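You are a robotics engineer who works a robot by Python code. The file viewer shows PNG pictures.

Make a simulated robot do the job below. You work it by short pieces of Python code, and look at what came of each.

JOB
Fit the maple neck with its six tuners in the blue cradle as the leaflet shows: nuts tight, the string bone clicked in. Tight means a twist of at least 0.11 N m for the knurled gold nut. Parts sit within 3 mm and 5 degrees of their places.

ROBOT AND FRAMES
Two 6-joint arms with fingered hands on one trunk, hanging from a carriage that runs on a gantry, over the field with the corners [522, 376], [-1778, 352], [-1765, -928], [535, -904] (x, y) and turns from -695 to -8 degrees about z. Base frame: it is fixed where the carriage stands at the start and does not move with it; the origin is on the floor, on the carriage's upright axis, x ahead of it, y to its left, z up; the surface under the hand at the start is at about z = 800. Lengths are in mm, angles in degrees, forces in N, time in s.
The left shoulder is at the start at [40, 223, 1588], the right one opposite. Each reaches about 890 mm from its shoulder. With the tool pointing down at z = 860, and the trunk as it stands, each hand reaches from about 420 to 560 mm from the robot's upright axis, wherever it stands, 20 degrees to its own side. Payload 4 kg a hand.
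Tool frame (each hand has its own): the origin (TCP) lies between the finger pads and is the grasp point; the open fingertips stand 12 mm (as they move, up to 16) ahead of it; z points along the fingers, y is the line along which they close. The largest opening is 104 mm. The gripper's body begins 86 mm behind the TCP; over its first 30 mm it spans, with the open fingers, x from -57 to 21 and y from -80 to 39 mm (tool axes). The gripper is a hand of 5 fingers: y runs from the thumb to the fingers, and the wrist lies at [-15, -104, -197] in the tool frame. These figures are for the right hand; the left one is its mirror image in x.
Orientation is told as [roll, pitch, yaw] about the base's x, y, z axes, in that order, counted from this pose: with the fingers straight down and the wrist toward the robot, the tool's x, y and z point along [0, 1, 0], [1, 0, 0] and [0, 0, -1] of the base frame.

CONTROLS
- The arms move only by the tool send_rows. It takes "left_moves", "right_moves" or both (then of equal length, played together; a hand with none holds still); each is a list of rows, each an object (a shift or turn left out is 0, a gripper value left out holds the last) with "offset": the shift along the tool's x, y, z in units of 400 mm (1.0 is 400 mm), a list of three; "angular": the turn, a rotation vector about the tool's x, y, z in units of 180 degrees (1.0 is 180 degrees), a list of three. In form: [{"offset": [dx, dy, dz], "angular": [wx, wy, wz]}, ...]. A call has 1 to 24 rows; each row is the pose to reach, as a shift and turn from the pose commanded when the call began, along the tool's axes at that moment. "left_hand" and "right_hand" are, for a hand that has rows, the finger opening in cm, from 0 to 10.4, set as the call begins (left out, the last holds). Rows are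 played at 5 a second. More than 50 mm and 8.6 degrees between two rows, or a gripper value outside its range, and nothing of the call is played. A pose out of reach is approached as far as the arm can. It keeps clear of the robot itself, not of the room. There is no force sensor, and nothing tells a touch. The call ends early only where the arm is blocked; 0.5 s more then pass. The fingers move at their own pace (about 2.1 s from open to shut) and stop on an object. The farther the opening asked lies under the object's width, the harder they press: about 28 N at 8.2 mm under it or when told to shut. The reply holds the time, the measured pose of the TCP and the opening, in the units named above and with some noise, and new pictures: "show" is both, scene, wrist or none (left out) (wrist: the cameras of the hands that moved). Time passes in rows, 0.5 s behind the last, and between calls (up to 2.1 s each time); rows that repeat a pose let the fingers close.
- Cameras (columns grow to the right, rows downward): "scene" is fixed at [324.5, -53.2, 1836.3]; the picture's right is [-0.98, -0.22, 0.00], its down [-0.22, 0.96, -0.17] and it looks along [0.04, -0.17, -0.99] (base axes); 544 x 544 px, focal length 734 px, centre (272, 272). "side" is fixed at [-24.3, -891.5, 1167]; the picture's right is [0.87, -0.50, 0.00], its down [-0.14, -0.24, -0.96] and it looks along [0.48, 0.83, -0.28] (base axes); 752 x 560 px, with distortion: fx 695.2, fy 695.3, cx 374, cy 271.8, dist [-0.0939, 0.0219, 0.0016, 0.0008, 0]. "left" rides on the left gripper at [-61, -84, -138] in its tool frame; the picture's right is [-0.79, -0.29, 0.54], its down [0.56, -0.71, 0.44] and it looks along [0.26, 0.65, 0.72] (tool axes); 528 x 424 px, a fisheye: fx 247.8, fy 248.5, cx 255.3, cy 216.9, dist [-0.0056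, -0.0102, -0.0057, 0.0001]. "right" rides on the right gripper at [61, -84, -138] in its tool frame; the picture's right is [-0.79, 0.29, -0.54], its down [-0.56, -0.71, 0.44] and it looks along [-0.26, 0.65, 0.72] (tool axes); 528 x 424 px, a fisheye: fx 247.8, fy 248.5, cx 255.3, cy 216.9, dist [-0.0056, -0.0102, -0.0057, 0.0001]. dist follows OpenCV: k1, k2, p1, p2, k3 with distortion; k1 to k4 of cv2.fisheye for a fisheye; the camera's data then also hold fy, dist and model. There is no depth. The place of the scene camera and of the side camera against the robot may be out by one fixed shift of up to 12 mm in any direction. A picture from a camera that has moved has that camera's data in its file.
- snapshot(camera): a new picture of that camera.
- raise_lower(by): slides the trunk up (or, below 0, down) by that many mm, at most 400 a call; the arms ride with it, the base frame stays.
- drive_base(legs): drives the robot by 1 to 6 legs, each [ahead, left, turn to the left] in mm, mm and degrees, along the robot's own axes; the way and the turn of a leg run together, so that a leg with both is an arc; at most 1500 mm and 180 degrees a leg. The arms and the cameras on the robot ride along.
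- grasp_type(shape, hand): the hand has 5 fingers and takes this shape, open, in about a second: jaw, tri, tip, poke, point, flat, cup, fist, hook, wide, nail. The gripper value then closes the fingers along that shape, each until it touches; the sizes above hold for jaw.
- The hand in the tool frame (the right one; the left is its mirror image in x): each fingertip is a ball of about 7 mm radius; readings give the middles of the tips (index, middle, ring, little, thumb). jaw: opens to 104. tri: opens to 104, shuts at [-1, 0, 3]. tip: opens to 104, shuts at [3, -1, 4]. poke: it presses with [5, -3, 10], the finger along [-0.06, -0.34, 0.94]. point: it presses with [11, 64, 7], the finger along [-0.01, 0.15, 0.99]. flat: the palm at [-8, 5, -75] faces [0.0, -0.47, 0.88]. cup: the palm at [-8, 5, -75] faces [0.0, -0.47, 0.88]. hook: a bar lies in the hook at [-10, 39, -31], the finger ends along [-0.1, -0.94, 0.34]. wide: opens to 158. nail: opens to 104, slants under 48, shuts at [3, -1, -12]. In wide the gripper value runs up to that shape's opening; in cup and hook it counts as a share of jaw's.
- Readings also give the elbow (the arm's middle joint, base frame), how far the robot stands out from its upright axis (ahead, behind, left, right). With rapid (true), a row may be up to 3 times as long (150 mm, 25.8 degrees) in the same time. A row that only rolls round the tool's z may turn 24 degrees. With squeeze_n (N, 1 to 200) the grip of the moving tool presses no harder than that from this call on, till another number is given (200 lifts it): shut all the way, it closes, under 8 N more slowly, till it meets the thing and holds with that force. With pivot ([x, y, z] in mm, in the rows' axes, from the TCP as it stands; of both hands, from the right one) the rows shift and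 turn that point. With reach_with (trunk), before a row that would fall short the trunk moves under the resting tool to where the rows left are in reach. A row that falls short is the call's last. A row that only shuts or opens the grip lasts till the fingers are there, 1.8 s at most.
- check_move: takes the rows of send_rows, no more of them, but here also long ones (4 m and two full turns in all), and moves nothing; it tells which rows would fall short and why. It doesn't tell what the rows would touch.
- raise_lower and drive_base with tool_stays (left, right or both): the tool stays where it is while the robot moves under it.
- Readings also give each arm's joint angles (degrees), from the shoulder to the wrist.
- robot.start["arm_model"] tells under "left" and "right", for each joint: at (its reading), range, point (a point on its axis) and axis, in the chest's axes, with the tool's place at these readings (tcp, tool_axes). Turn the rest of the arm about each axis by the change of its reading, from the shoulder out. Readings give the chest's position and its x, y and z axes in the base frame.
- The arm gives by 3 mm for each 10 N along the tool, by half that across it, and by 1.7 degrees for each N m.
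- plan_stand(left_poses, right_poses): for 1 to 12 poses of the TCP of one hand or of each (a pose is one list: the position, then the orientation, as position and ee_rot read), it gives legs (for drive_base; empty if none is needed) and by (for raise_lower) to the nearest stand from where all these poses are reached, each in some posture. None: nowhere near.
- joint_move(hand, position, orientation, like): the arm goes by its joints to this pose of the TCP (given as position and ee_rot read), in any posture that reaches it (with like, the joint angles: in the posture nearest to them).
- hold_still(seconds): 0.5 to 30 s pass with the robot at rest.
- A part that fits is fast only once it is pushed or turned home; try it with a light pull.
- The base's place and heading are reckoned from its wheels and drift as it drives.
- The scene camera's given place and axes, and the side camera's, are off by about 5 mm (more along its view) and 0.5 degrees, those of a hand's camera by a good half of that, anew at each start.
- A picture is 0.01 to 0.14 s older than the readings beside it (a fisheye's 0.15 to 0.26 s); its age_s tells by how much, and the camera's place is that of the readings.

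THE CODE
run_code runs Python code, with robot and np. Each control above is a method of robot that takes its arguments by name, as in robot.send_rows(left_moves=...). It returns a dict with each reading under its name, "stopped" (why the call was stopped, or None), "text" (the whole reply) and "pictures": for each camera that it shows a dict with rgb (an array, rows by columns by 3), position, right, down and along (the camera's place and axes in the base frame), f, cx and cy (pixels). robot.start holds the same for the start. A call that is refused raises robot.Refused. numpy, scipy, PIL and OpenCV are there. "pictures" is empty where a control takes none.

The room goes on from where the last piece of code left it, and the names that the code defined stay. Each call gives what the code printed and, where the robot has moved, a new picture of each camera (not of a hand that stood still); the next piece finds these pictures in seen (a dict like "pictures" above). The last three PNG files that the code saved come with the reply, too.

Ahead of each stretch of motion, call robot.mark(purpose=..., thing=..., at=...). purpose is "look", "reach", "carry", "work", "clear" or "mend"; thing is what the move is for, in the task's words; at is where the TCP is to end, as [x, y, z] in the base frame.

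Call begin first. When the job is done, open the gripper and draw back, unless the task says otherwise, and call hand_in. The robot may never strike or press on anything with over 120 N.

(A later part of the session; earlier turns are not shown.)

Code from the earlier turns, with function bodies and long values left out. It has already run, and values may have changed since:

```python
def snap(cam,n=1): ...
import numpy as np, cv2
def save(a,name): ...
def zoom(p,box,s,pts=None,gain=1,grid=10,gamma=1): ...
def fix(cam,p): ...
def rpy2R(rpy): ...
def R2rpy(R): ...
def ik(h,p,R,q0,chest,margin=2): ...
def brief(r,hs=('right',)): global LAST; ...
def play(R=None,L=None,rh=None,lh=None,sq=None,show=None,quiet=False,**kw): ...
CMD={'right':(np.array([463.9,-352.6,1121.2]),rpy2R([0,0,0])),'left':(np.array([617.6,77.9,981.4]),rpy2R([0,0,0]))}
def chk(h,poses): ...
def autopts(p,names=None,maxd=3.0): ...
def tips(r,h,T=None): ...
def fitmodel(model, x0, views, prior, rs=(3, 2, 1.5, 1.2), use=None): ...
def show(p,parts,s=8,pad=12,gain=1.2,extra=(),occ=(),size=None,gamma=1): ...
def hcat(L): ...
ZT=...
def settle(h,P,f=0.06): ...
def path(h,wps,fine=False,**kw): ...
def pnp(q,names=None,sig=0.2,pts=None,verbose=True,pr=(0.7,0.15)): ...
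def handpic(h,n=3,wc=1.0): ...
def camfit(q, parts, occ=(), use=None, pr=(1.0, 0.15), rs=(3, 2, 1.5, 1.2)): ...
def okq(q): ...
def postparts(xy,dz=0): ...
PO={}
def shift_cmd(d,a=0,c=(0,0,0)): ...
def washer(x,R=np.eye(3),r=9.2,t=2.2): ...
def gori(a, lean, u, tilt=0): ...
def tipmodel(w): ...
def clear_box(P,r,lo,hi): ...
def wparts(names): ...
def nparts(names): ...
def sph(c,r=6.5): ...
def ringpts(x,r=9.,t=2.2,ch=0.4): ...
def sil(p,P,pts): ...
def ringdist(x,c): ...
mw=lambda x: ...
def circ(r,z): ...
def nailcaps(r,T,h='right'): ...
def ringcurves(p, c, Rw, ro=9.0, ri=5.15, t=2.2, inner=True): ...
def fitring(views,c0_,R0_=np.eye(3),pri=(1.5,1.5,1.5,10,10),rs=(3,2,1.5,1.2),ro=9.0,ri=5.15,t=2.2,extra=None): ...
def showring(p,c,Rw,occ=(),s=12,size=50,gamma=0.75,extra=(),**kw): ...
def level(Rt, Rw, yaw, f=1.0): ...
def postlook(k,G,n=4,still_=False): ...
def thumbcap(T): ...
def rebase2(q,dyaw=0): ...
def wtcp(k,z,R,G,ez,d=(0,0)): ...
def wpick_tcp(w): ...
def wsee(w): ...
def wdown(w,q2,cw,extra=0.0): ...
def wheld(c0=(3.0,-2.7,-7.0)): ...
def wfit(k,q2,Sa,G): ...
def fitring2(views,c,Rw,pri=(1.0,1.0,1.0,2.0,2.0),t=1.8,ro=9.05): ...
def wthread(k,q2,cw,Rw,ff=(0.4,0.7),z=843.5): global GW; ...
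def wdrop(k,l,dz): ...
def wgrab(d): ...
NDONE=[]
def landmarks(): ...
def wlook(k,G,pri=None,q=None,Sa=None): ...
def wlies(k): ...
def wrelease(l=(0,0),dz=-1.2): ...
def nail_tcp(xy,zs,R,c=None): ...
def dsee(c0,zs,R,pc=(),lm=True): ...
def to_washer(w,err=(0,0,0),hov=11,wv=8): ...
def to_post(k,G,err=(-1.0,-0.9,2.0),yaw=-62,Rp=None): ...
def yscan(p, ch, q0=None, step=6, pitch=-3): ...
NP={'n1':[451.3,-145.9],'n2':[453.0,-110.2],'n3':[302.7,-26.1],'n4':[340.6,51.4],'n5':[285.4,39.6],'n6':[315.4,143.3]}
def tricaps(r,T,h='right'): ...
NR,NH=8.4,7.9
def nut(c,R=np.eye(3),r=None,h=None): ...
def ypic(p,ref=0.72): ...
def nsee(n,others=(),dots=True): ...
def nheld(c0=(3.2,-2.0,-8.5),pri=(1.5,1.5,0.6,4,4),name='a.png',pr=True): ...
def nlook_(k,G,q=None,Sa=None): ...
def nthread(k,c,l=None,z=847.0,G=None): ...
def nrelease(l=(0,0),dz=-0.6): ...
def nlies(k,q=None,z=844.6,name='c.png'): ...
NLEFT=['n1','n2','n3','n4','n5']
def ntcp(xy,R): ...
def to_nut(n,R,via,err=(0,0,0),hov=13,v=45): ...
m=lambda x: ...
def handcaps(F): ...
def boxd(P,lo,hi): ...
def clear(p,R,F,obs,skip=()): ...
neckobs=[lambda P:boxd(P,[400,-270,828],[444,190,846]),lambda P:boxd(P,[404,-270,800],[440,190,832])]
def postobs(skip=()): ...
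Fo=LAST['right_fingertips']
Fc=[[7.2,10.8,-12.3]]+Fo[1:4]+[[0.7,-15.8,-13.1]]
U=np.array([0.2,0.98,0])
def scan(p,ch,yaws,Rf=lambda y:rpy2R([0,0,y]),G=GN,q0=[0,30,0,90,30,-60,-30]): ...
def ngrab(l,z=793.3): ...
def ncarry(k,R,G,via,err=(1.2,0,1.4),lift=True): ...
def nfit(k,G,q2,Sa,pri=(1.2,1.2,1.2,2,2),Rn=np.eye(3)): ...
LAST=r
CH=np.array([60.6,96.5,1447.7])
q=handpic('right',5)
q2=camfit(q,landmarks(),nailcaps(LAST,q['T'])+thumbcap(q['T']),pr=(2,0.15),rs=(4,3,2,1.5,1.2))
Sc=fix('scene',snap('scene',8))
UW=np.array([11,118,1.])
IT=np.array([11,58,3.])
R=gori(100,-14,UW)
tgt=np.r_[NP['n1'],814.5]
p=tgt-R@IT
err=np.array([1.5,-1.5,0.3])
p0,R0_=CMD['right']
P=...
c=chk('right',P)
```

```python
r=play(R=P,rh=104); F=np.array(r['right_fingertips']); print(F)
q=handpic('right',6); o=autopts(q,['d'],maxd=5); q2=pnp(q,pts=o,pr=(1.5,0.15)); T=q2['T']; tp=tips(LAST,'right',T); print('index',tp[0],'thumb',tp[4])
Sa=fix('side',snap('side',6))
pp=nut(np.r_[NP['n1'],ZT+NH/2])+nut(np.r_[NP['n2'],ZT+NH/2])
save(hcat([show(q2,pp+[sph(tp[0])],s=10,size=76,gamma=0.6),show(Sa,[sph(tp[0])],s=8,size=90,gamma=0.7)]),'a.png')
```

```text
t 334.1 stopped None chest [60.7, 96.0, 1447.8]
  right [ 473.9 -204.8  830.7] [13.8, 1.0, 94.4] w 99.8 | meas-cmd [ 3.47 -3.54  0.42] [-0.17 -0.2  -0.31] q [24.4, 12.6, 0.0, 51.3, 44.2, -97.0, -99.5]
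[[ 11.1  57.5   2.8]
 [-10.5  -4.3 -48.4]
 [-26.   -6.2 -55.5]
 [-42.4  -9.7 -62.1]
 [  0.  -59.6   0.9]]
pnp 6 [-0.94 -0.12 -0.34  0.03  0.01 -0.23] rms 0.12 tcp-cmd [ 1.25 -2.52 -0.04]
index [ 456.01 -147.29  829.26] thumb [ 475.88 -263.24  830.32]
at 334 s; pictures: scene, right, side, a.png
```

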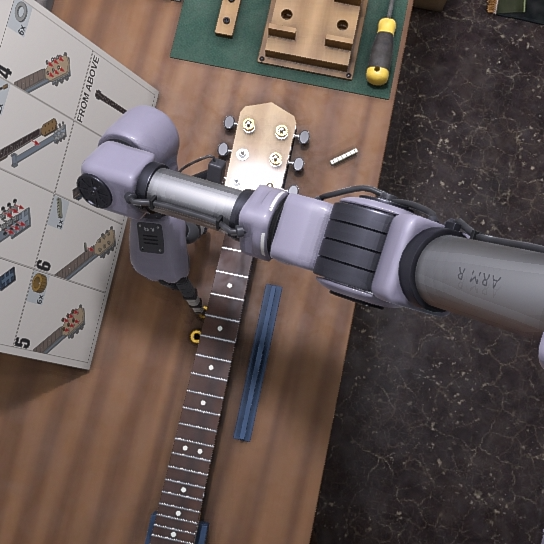

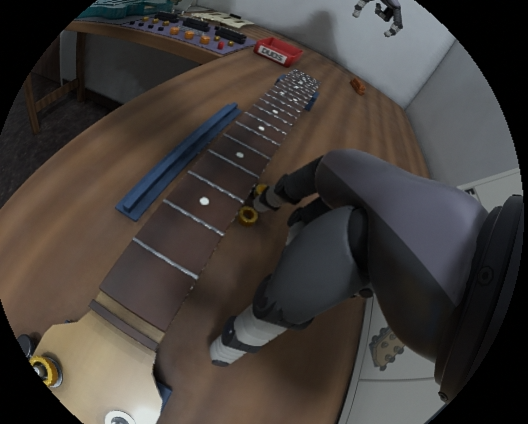

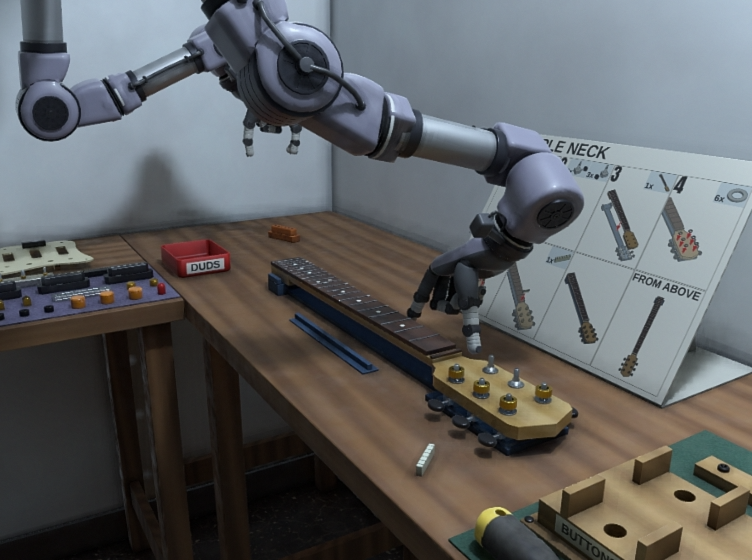

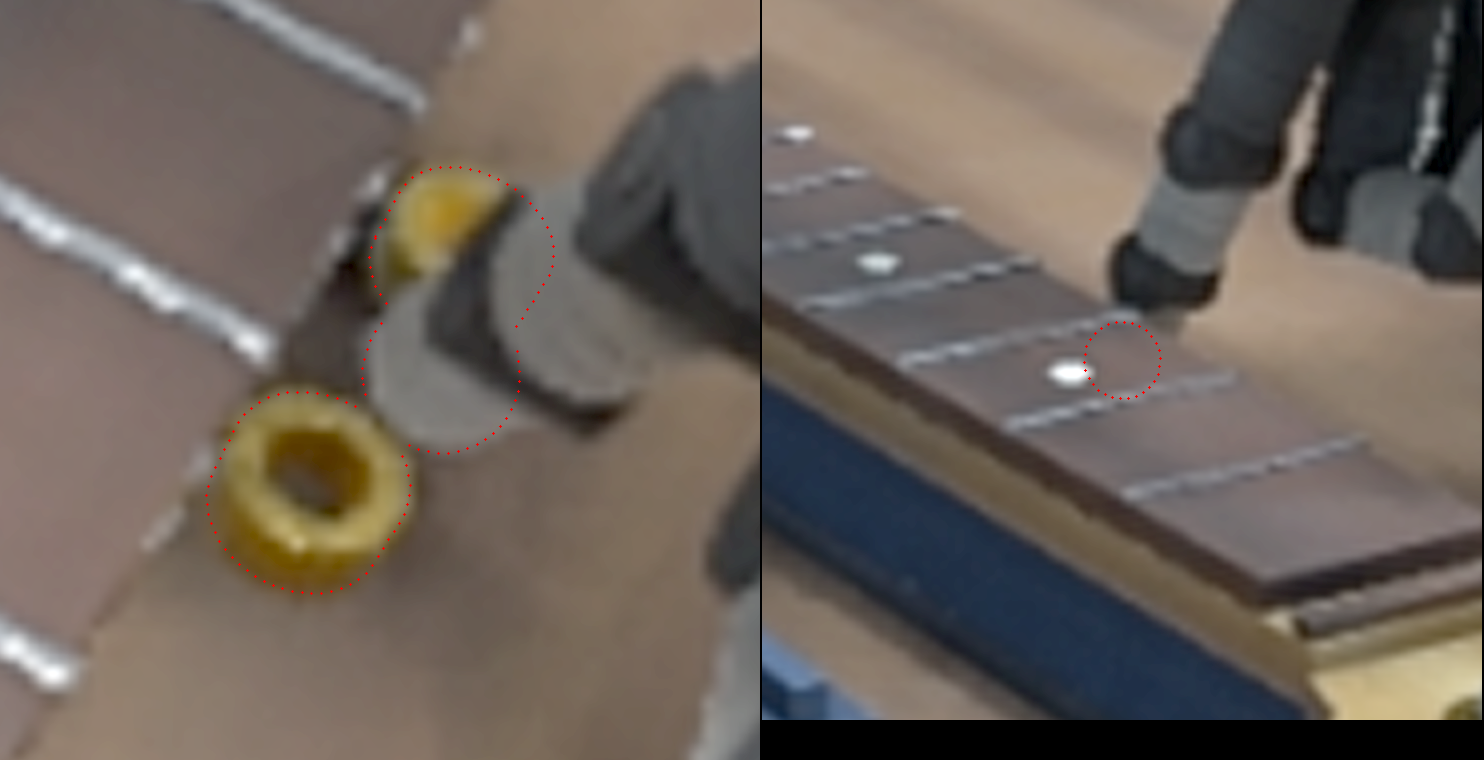

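```python
p0,R=CMD['right']; IT=np.array([11.1,57.5,2.8]); i0=p0+R@IT; e=tp[0]-i0; print(e)
a=np.r_[NP['n1'],812.6]+[0.2,0,0]-e
robot.mark(purpose='work',thing='knurled gold nut',at=(a+[35,0,0]-gori(95,-4,UW)@IT).tolist())
P=[(i0+(a-i0)*f+[d,0,0]-R@IT,R) for f,d in((0.45,0),(0.8,-0.5),(0.95,0),(1,0))]
for f in (0.08,0.25,0.48,0.72,0.92,1.0):
    Rf=gori(100-5*f,-14+10*f,UW); P.append((a+[35*f,0,0]-Rf@IT,Rf))
c=chk('right',P); print(c); assert c.startswith('every')
r=play(R=P); print(r['right_fingertips'][0])
q=handpic('right',6); o=autopts(q,['d'],maxd=5); q2=pnp(q,pts=o,pr=(1.5,0.15)); T=q2['T']; tp=tips(LAST,'right',T); print('index',tp[0],'thumb',tp[4])
pp=nut(np.r_[tp[0][:2],ZT+NH/2])+nut(np.r_[NP['n2'],ZT+NH/2])
save(show(q2,pp+[sph(tp[0])],s=10,size=90,gamma=0.6),'a.png')
```

```text
[ 1.72 -2.39 -0.16]
every row is in reach
t 336.5 stopped None chest [60.5, 96.0, 1447.8]
  right [ 498.7 -203.9  816. ] [4.1, 0.1, 89.5] w 99.8 | meas-cmd [ 2.99 -2.82  1.33] [-0.21  0.07 -0.15] q [21.9, 13.9, 0.0, 53.6, 49.3, -87.0, -101.9]
[11.1, 57.5, 2.8]
pnp 6 [ 0.93 -0.18 -0.07  0.1   0.   -0.18] rms 0.09 tcp-cmd [ 3.34 -2.17  0.61]
index [ 488.44 -145.61  813.37] thumb [ 498.3  -262.84  814.26]
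at 337 s; pictures: scene, right, side, a.png
```

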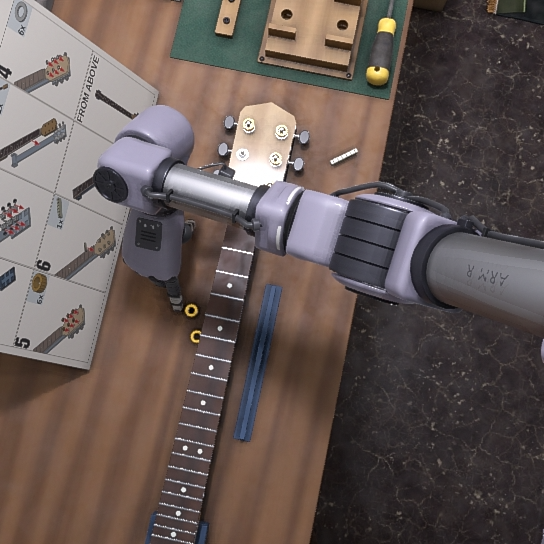

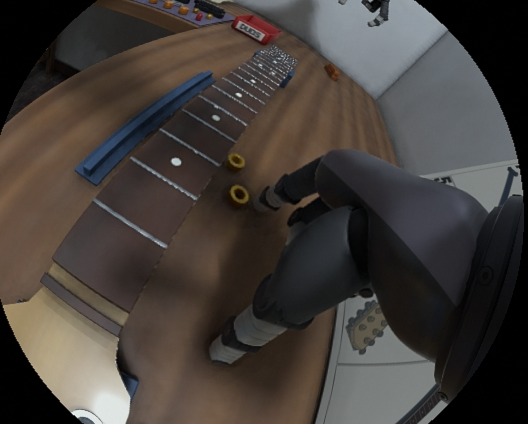

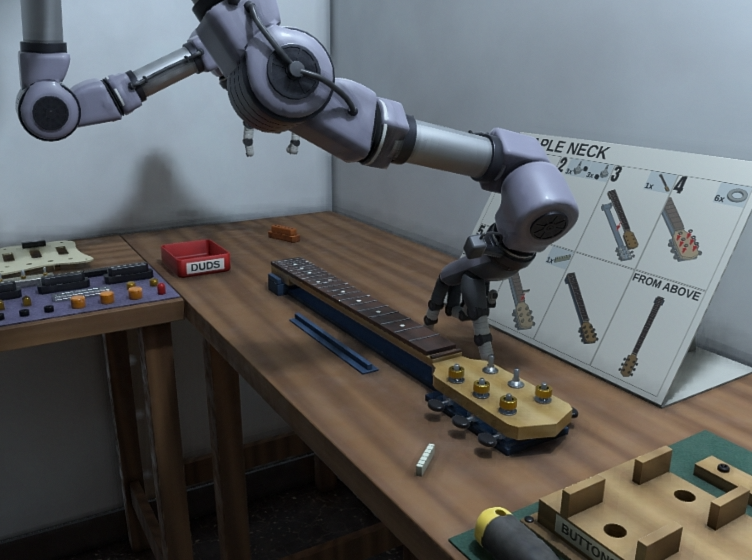

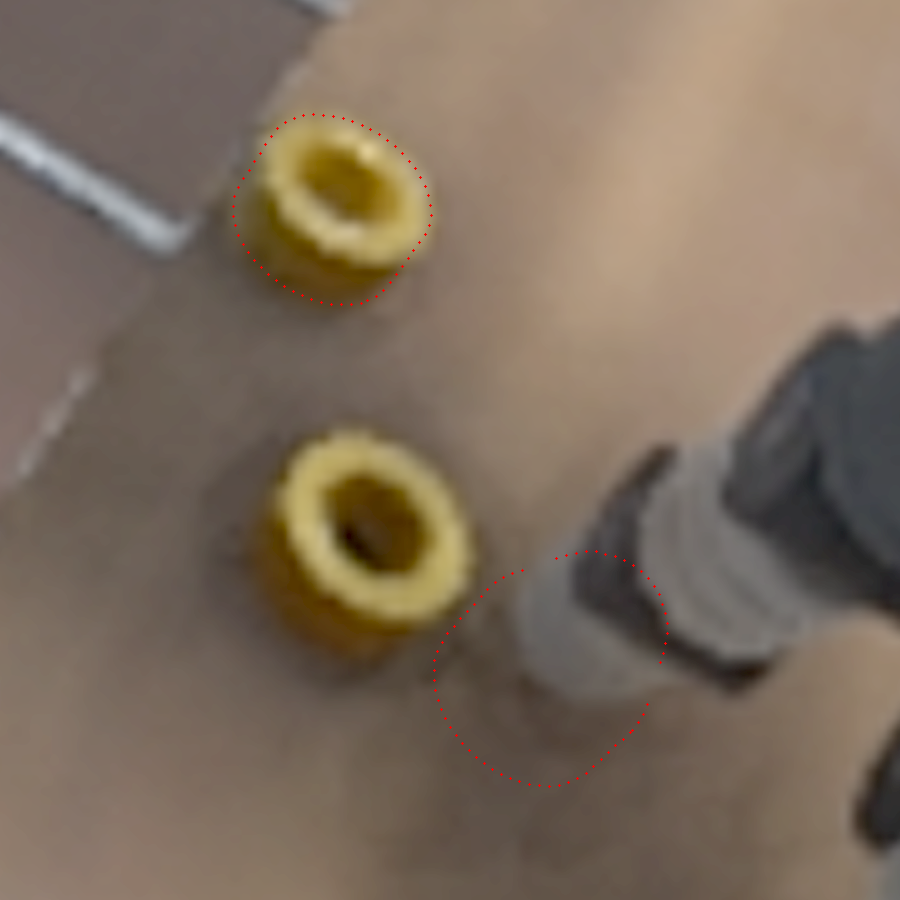

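```python
qy=ypic(q2); Sc=fix('scene',snap('scene',8))
for n,g in(('n1',[467,-143]),('n2',NP['n2'])):
    x,sd,rms=fitmodel(lambda x:nut([x[0],x[1],ZT+NH/2]),g,[(q2,[]),(qy,[])],[4,4],rs=(5,3,1.5,1.2)); print(n,x,sd,rms)
    if n=='n1':
        x2,sd,rms=fitmodel(lambda x:nut([x[0],x[1],ZT+NH/2]),x,[(ypic(Sc),[])],[4,4],rs=(2,1.5,1.2)); print(' scene',x2,sd,rms); n1=x
save(hcat([show(q2,nut(np.r_[n1,ZT+NH/2]),s=10,size=60,gamma=0.6),show(Sc,nut(np.r_[n1,ZT+NH/2]),s=15,size=40,gamma=0.7)]),'a.png')
def nutobs(xy): return lambda P:np.hypot(np.maximum(0,np.linalg.norm(P[:,:2]-np.array(xy),axis=1)-8.4),np.maximum(0,P[:,2]-809.55))
for a in (76,80,84,88):
    for lean in(0,-4,-7):
        R=gori(a,lean,U); p=ntcp(n1,R); c=clear(p,R,Fo,neckobs); c2=clear(p,R,Fo,[nutobs(NP['n2'])])
        print(a,lean,np.round(R2rpy(R),1),{k:v for k,v in c.items() if k[0] in 't'},{k:v for k,v in c2.items() if k[0] in 'i'})
```

```text
n1 [ 469.64 -144.31] [0.09 0.11] 0.8063799345727635
 scene [ 469.68 -144.87] [0.25 0.22] 0.5181166371516132
n2 [ 453.11 -110.09] [0.11 0.15] 0.7057276455664478
76 0 [ 0.   0.  64.5] {'ttip': 8.8, 'tprox': 0.1, 'tmeta': -2.8} {'itip': 9.1, 'imid': 10.4, 'iprox': 25.3}
76 -4 [ 3.9  0.8 64.5] {'ttip': 9.4, 'tprox': 2.8, 'tmeta': -0.0} {'itip': 9.3, 'imid': 10.9, 'iprox': 26.3}
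76 -7 [ 6.9  1.4 64.5] {'ttip': 9.9, 'tprox': 4.2, 'tmeta': 2.1} {'itip': 9.4, 'imid': 11.2, 'iprox': 27.0}
80 0 [ 0.   0.  68.5] {'ttip': 11.3, 'tprox': 3.2, 'tmeta': -0.5} {'itip': 7.3, 'imid': 8.1, 'iprox': 23.3}
80 -4 [ 3.9  0.8 68.5] {'ttip': 11.9, 'tprox': 5.8, 'tmeta': 2.5} {'itip': 7.6, 'imid': 8.5, 'iprox': 24.2}
80 -7 [ 6.9  1.4 68.5] {'ttip': 12.4, 'tprox': 7.0, 'tmeta': 4.8} {'itip': 7.7, 'imid': 8.8, 'iprox': 24.9}
84 0 [ 0.   0.  72.5] {'ttip': 13.8, 'tprox': 6.4, 'tmeta': 2.1} {'itip': 5.4, 'imid': 5.7, 'iprox': 21.4}
84 -4 [ 3.9  0.8 72.5] {'ttip': 14.5, 'tprox': 8.7, 'tmeta': 5.3} {'itip': 5.7, 'imid': 6.1, 'iprox': 22.3}
84 -7 [ 6.9  1.4 72.5] {'ttip': 15.0, 'tprox': 9.8, 'tmeta': 7.7} {'itip': 5.9, 'imid': 6.4, 'iprox': 22.9}
88 0 [ 0.   0.  76.5] {'ttip': 16.4, 'tprox': 9.6, 'tmeta': 4.9} {'itip': 3.4, 'imid': 3.2, 'iprox': 19.7}
88 -4 [ 3.9  0.8 76.5] {'ttip': 17.1, 'tprox': 11.5, 'tmeta': 8.2} {'itip': 3.7, 'imid': 3.7, 'iprox': 20.4}
88 -7 [ 6.9  1.4 76.5] {'ttip': 17.5, 'tprox': 12.6, 'tmeta': 10.7} {'itip': 3.9, 'imid': 4.0, 'iprox': 21.0}
at 337 s; pictures: a.png
```

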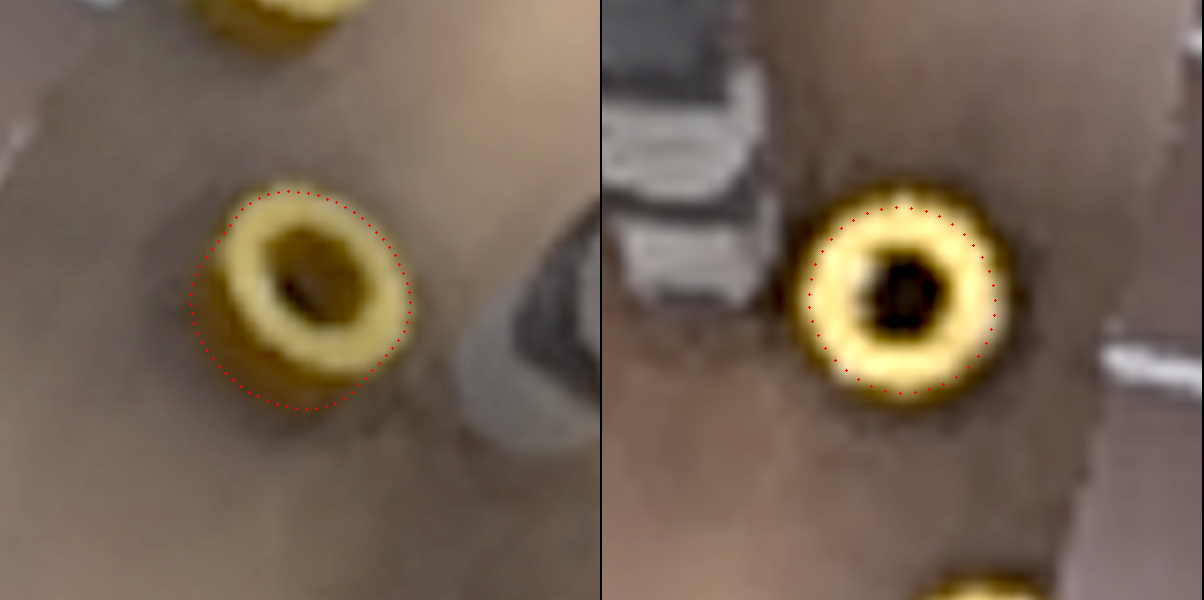

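```python
NP['n1']=[469.7,-144.3]; R=gori(85,0,U); tg=ntcp(NP['n1'],R); robot.mark(purpose='reach',thing='knurled gold nut',at=tg.tolist())
tg=tg-np.array([2.2,-2.2,0.3]); p0,R0_=CMD['right']
P=settle('right',path('right',[(p0+[-1,5,10],gori(94,-3.5,UW),8),(tg+[3,-6,29],R,10),(tg+[0,0,9],R,8)],v=10,w=8))
c=chk('right',P); print(len(P),c)
for p_,R_ in P: print(p_.round(1),np.round(R2rpy(R_),1))
assert c.startswith('every')
r=play(R=P,rh=26); print(r['right_fingertips'])
q2,x=nsee('n1',['n2']); togo=ntcp(x,R)-q2['T'][0]; print('to go',togo,'cmd z',CMD['right'][0][2])
```

```text
12 every row is in reach
[ 495.4 -199.5  817.8] [ 3.9 -0.1 89.3]
[ 494.4 -195.6  823.6] [ 3.5 -0.1 88.5]
[ 491.2 -187.7  824.4] [ 2.9 -0.1 86.1]
[ 487.5 -178.9  824.1] [ 2.3  0.  83.4]
[ 483.9 -170.2  823.8] [ 1.7  0.  80.7]
[ 480.2 -161.5  823.5] [ 1.   0.1 78. ]
[ 476.6 -152.7  823.2] [ 0.4  0.  75.3]
[ 473.8 -146.3  820.6] [ 0.   0.  73.5]
[ 472.7 -144.   813.5] [ 0.   0.  73.5]
[ 471.6 -141.9  806.4] [ 0.   0.  73.5]
[ 471.1 -140.9  803.3] [ 0.   0.  73.5]
[ 471.1 -140.9  803.1] [ 0.   0.  73.5]
t 339.4 stopped None chest [60.6, 96.1, 1447.8]
  right [ 474.3 -142.8  802.4] [0.3, 0.1, 73.3] w 30.4 | meas-cmd [ 3.2  -1.93 -0.65] [-0.01  0.32 -0.17] q [5.7, 9.0, 0.0, 75.8, 46.2, -74.7, -83.3]
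[[7.8, 18.7, -11.9], [-9.3, -4.7, -46.9], [-26.0, -6.9, -54.3], [-42.4, -9.7, -62.1], [0.1, -25.6, -12.8]]
pnp 9 [-0.22  0.8  -1.56  0.2  -0.14 -0.14] rms 0.32 tcp-cmd [ 1.83 -0.62 -1.84]
nut [ 470.33 -143.52] [0.14 0.12] 0.63
to go [ 1.   -0.8  -6.86] cmd z 803.0544838369265
at 339 s; pictures: scene, right, side, a.png
```

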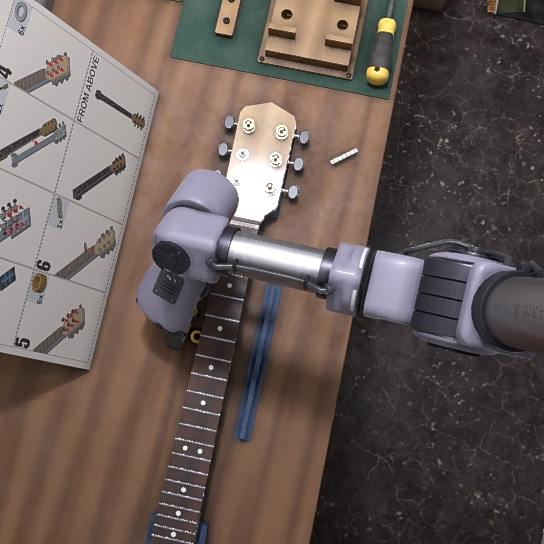

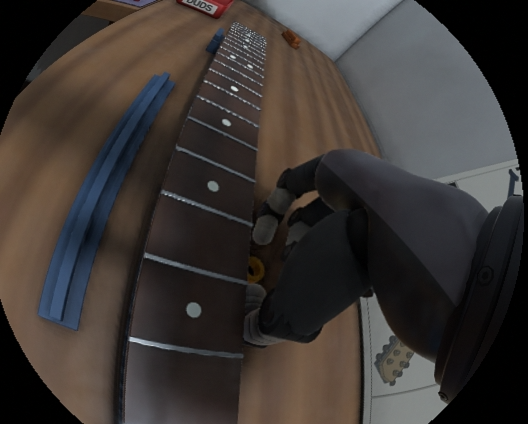

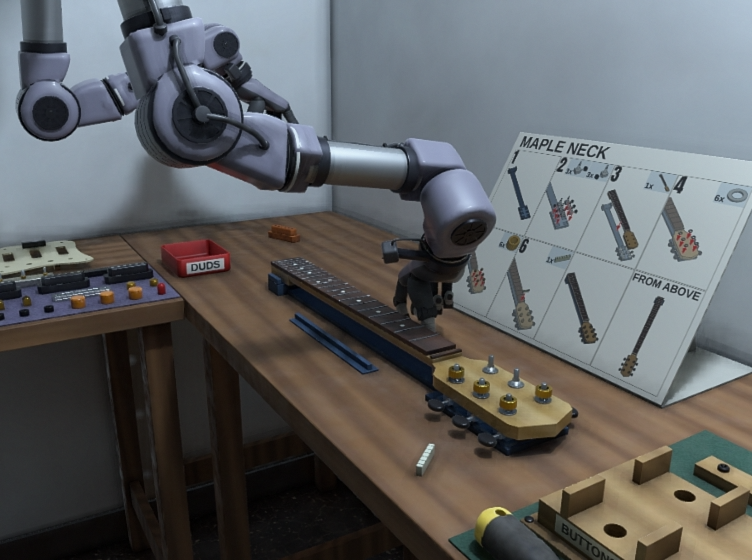

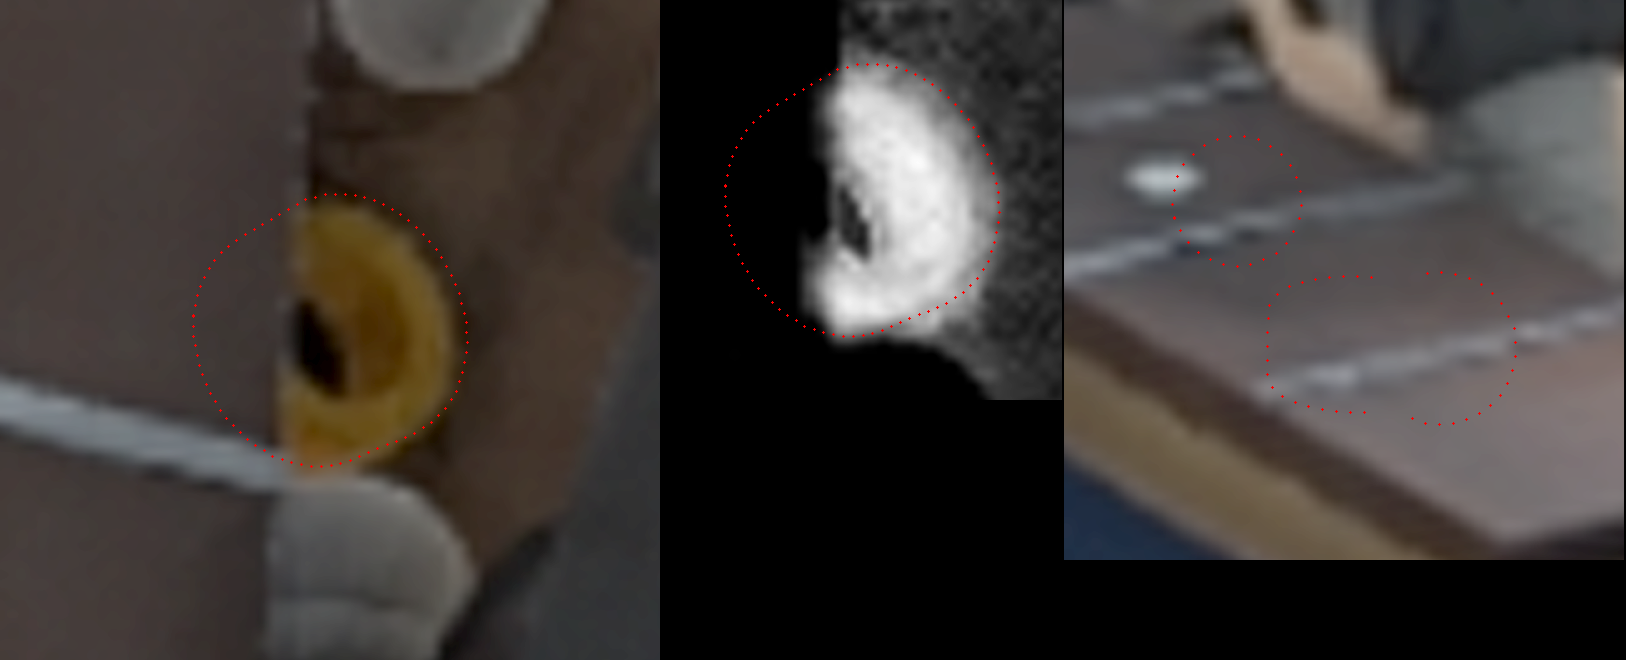

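```python
q=handpic('right',6); o=autopts(q,['d'],maxd=5); q2=pnp(q,pts=o,pr=(1.5,0.15)); T=q2['T']; occ=nailcaps(LAST,T)
NOCC2=[('c',np.array([x_,-270,835.]),np.array([x_,100,835.]),11.3) for x_ in (411,422,433.5)]+[('c',np.array([442.,-270,844.]),np.array([442.,100,844.]),2.8)]
x,sd,rms=fitmodel(lambda x:nut([x[0],x[1],ZT+NH/2]),NP['n1'],[(q2,occ+NOCC2),(ypic(q2),occ+NOCC2)],[1,1],rs=(2,1.5,1.2)); print('nut',x,sd,round(rms,2))
print('to go',ntcp(x,R)-T[0],ntcp(NP['n1'],R)-T[0])
save(hcat([show(q2,nut(np.r_[x,ZT+NH/2]),s=10,size=66,gamma=0.7,occ=occ+NOCC2),show(q2,nut(np.r_[NP['n1'],ZT+NH/2]),s=10,size=66,gamma=0.7,occ=occ+NOCC2)]),'a.png')
r=robot.snapshot(camera='right'); print(r.get('right_fingertips'),r.get('right_gripper_width'))
```

```text
pnp 8 [-0.28  1.04 -1.99  0.3  -0.03 -0.13] rms 0.15 tcp-cmd [ 1.77 -0.39 -2.27]
nut [ 470.12 -144.18] [0.11 0.1 ] 0.9
to go [ 0.85 -1.68 -6.43] [ 0.43 -1.81 -6.43]
None None
at 339 s; pictures: a.png
```

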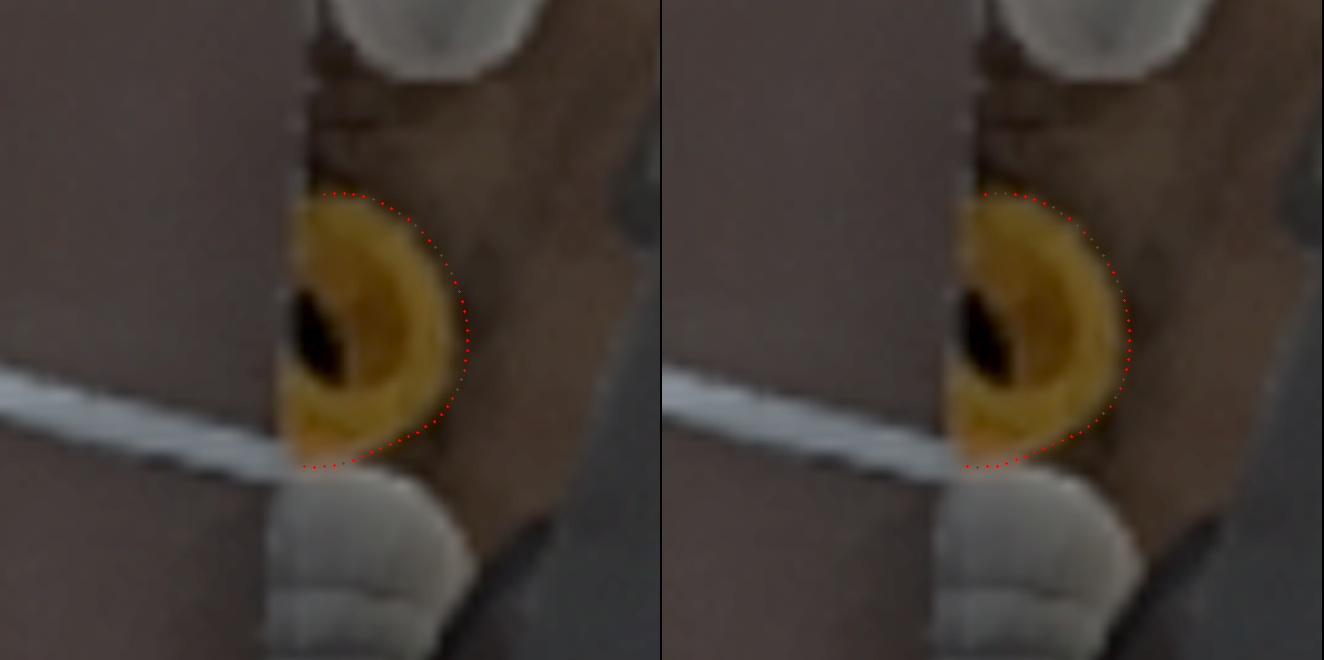

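```python
x,q,Sa=ngrab((0.5,-1.3),z=795.3)
o=autopts(q,['d'],maxd=5); q2=pnp(q,pts=o,pr=(1.5,0.15)); print(q2['T'][0])
```

```text
t 340.4 stopped None chest [60.6, 96.1, 1447.8]
  right [ 472.8 -144.1  795.4] [0.3, 0.0, 73.3] w 26.5 | meas-cmd [ 1.2  -1.93  0.1 ] [ 0.09  0.29 -0.17] q [6.2, 9.0, 0.0, 73.7, 46.5, -73.7, -84.5]
[[7.8, 18.7, -11.9], [-9.3, -4.7, -46.9], [-26.0, -6.9, -54.3], [-42.2, -9.9, -60.8], [0.7, -20.7, -12.8]]
t 342.3 stopped None chest [60.6, 96.1, 1447.8]
  right [ 472.7 -144.1  795.4] [0.3, 0.1, 73.3] w 10.8 | meas-cmd [ 1.1  -1.93  0.1 ] [-0.01  0.32 -0.17] q [6.2, 9.0, 0.0, 73.7, 46.5, -73.7, -84.5]
nut in tool [  1.26  -3.46 -10.7   -0.41   0.39] [0.4  0.45 0.57 3.42 3.71] 0.6 tips [[6.6, 9.6, -12.6], [0.8, -15.8, -14.1]] apart 26.1 10.8
pnp 5 [-0.15  0.36 -1.76  0.19 -0.02 -0.17] rms 0.09 tcp-cmd [ 0.91 -0.72 -1.64]
[ 472.51 -142.89  793.66]
at 342 s; pictures: scene, right, side, b.png
```

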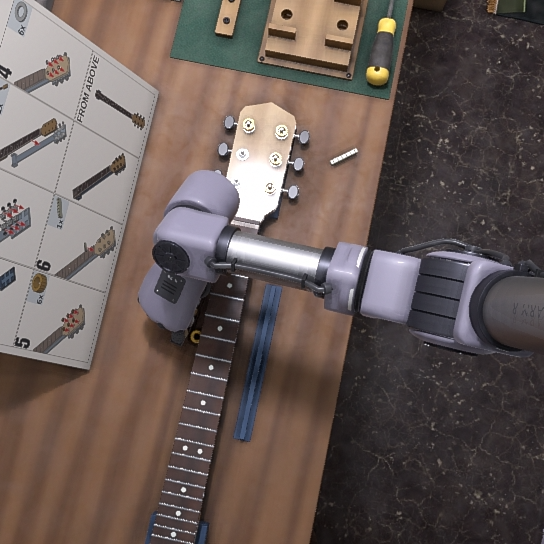

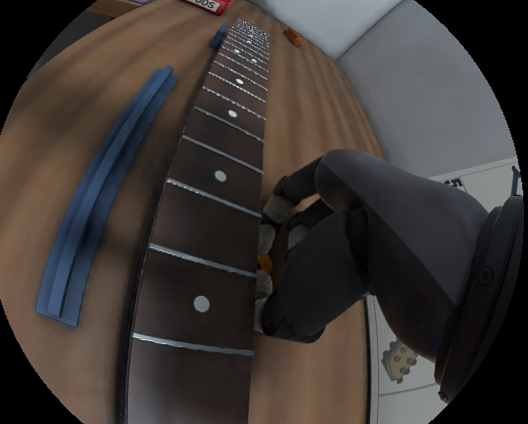

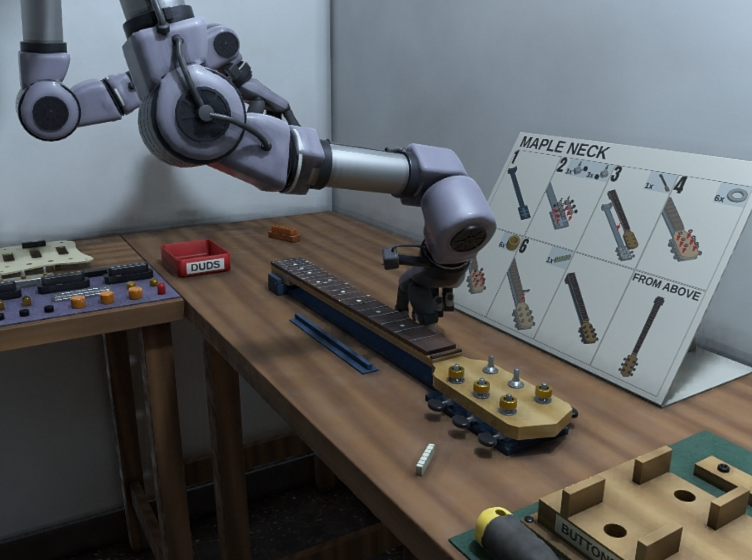

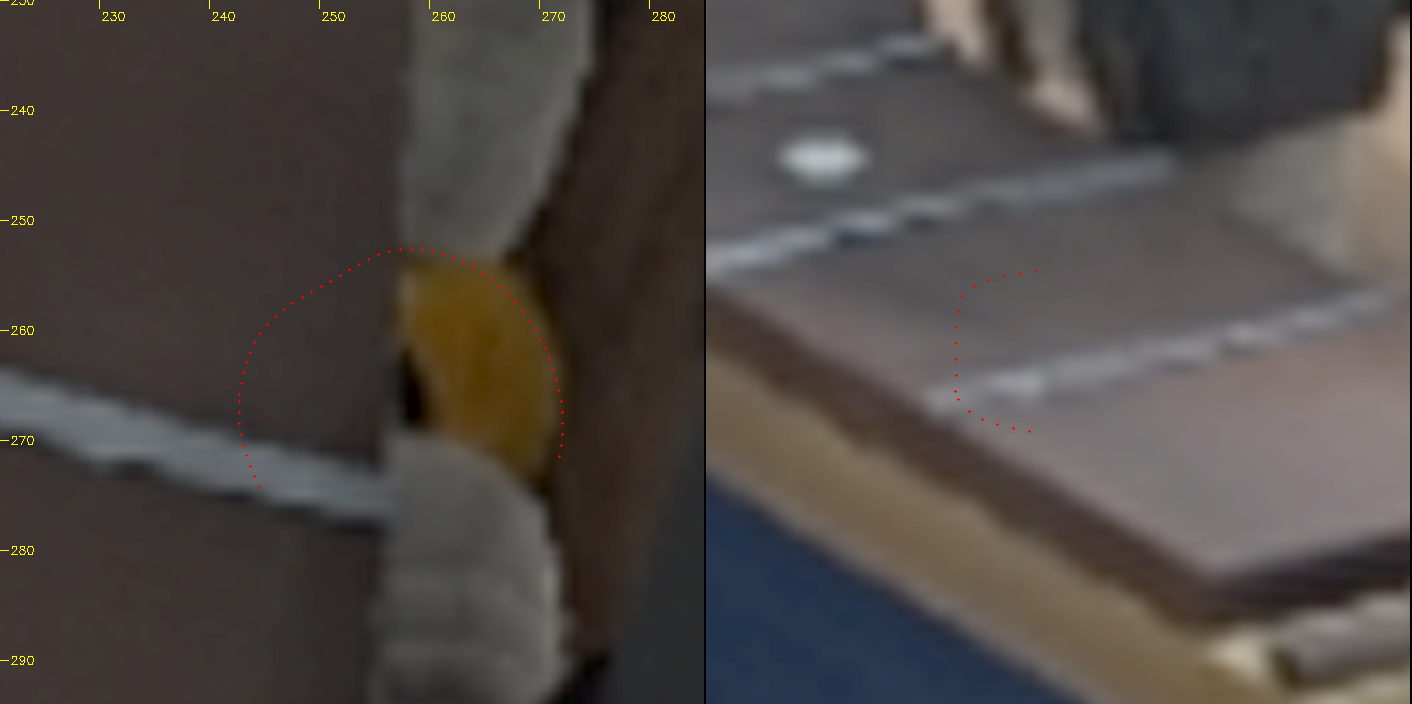

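```python
k='F2'; R=rpy2R([0,0,38]); G1=np.array([2.0,-2.8,-11.3]); p0,Rn=CMD['right']
print(clear(np.r_[PO[k],845]-R@G1,R,Fo,postobs([k])))
P=ncarry(k,R,G1,[(p0+[3,-4,30],Rn,16),(np.array([476.,-230,863]),rpy2R([0,0,61]),40),(np.array([464.,-325,866]),rpy2R([0,0,44]),40)],err=(1.6,-2.2,0.3))
c=chk('right',P); print(len(P),c)
for p,R_ in P: print(p.round(1),np.round(R2rpy(R_),1),min(clear(p,R_,Fc,neckobs+postobs()).values()))
assert c.startswith('every')
r=play(R=P)
q2,Sa,c,x=nlook_(k,G1)
```

```text
{'itip': 17.0, 'imid': 17.6, 'iprox': 28.8, 'ttip': 11.5, 'tprox': 9.2, 'tmeta': 28.0, 'mid': 28.3, 'ring': 25.2, 'lit': 38.0}
14 every row is in reach
[ 471.6 -142.2  799.3] [ 0.   0.  73.5] 6.1
[ 471.6 -142.2  806.3] [ 0.   0.  73.5] 7.5
[ 472.6 -143.5  812.6] [ 0.   0.  73.5] 8.8
[ 474.5 -152.8  827.2] [ 0.   0.  72.4] 10.6
[ 475.2 -184.   842.3] [ 0.   0.  67.8] 14.8
[ 475.7 -217.7  857.3] [ 0.   0.  62.8] 25.2
[ 473.1 -253.3  863.7] [ 0.   0.  56.8] 28.4
[ 468.3 -290.9  864.9] [ 0.   0.  50.1] 23.8
[ 463.1 -325.3  865.6] [ 0.   0.  43.9] 17.1
[ 455.5 -350.5  864.3] [ 0.   0.  39.5] 19.0
[ 450.2 -366.3  860.5] [ 0.  0. 38.] 13.0
[ 448.2 -372.2  854.1] [ 0.  0. 38.] 9.5
[ 448.2 -372.2  851. ] [ 0.  0. 38.] 7.1
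[ 448.2 -372.2  850.8] [ 0.  0. 38.] 7.0
t 345.6 stopped None chest [60.6, 96.1, 1447.8]
  right [ 450.7 -374.3  852.9] [-0.1, 0.2, 37.7] w 10.2 | meas-cmd [ 2.49 -2.1   2.1 ] [-0.2  0.1 -0.3] q [-6.4, 39.2, 0.0, 79.9, 72.3, -52.2, -58.8]
camfit [ 0.96 -0.13 -0.32  0.08 -0.31  0.06] [0.06 0.05 0.13 0.09 0.08 0.03] 0.67 tcp-cmd [ 2.57 -1.96  0.25]
nut in tool [  1.89  -3.06 -11.02   0.89   8.15] [0.21 0.34 0.46 2.2  1.79] 0.73 off [  0.78   0.02 862.06] apart 27.1
at 346 s; pictures: scene, right, side, b.png, a.png
```

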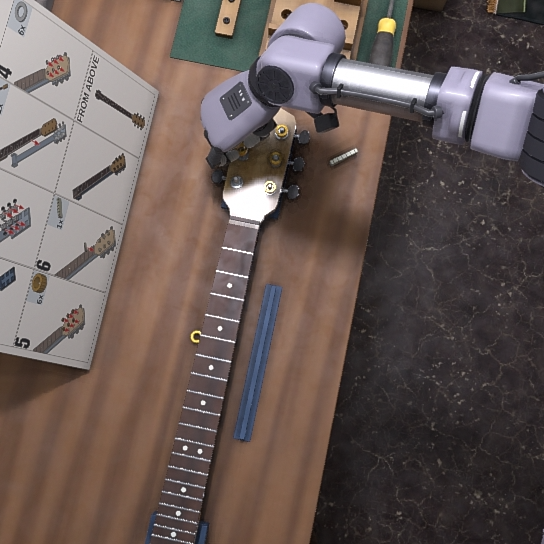

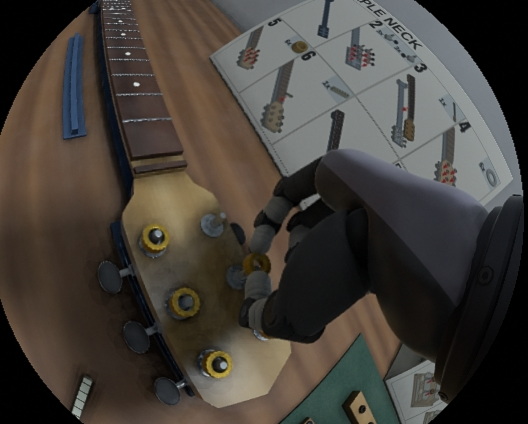

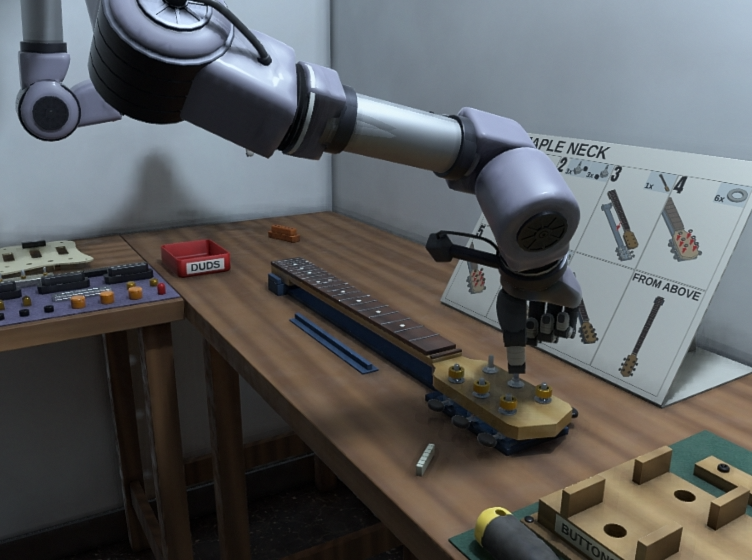

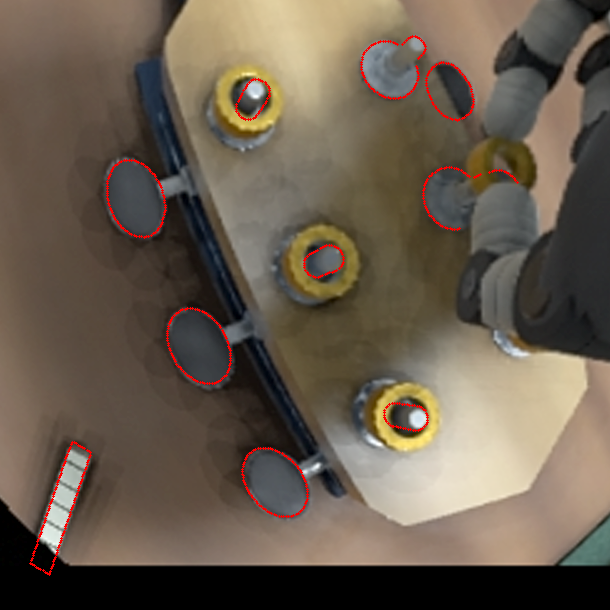

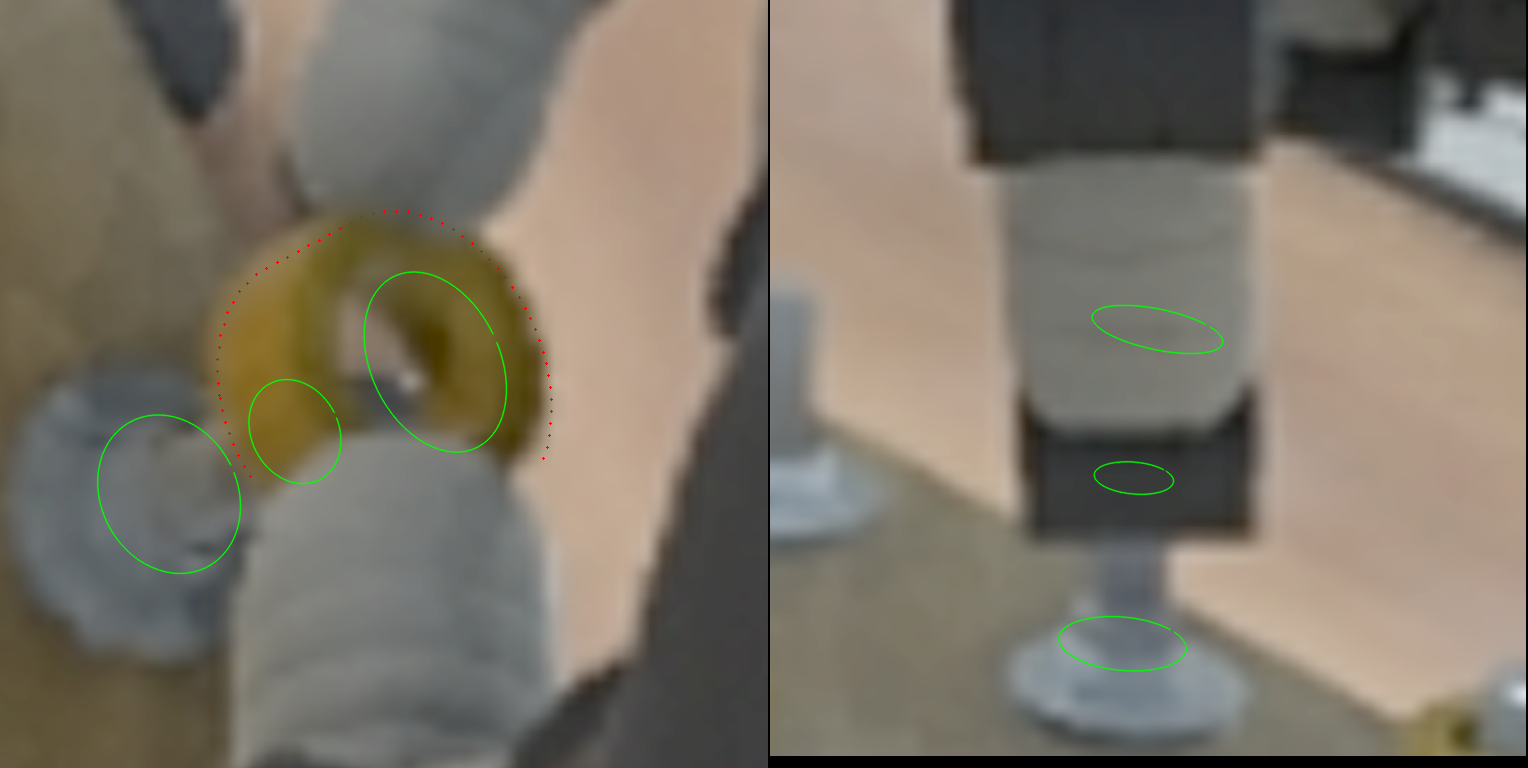

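```python
G1=np.array([2.2,-3.1,-11.3]); c=q2['T'][0]+q2['T'][1]@G1; print(c-np.r_[PO[k],0])
q2,Sa,c,x=nthread(k,c,l=(-0.55,-0.2),z=845.8,G=G1)
```

```text
[  0.55   0.24 862.33]
t 346.8 stopped None chest [60.6, 96.0, 1447.8]
  right [ 451.  -375.3  836.1] [-0.1, 0.2, 37.8] w 10.2 | meas-cmd [ 3.34 -2.9   1.83] [-0.2  0.1 -0.2] q [-4.7, 37.6, 0.0, 76.0, 72.5, -52.1, -62.2]
camfit [ 0.17 -0.82 -0.24  0.26 -0.23  0.06] [0.04 0.05 0.12 0.09 0.09 0.03] 0.7 tcp-cmd [ 2.11 -3.1   0.99]
nut in tool [  2.32  -3.57 -11.02  -1.87   5.89] [0.21 0.33 0.46 2.42 2.09] 0.74 off [ -0.89  -1.33 846.25] apart 27.4
at 347 s; pictures: scene, right, side, b.png, a.png
```

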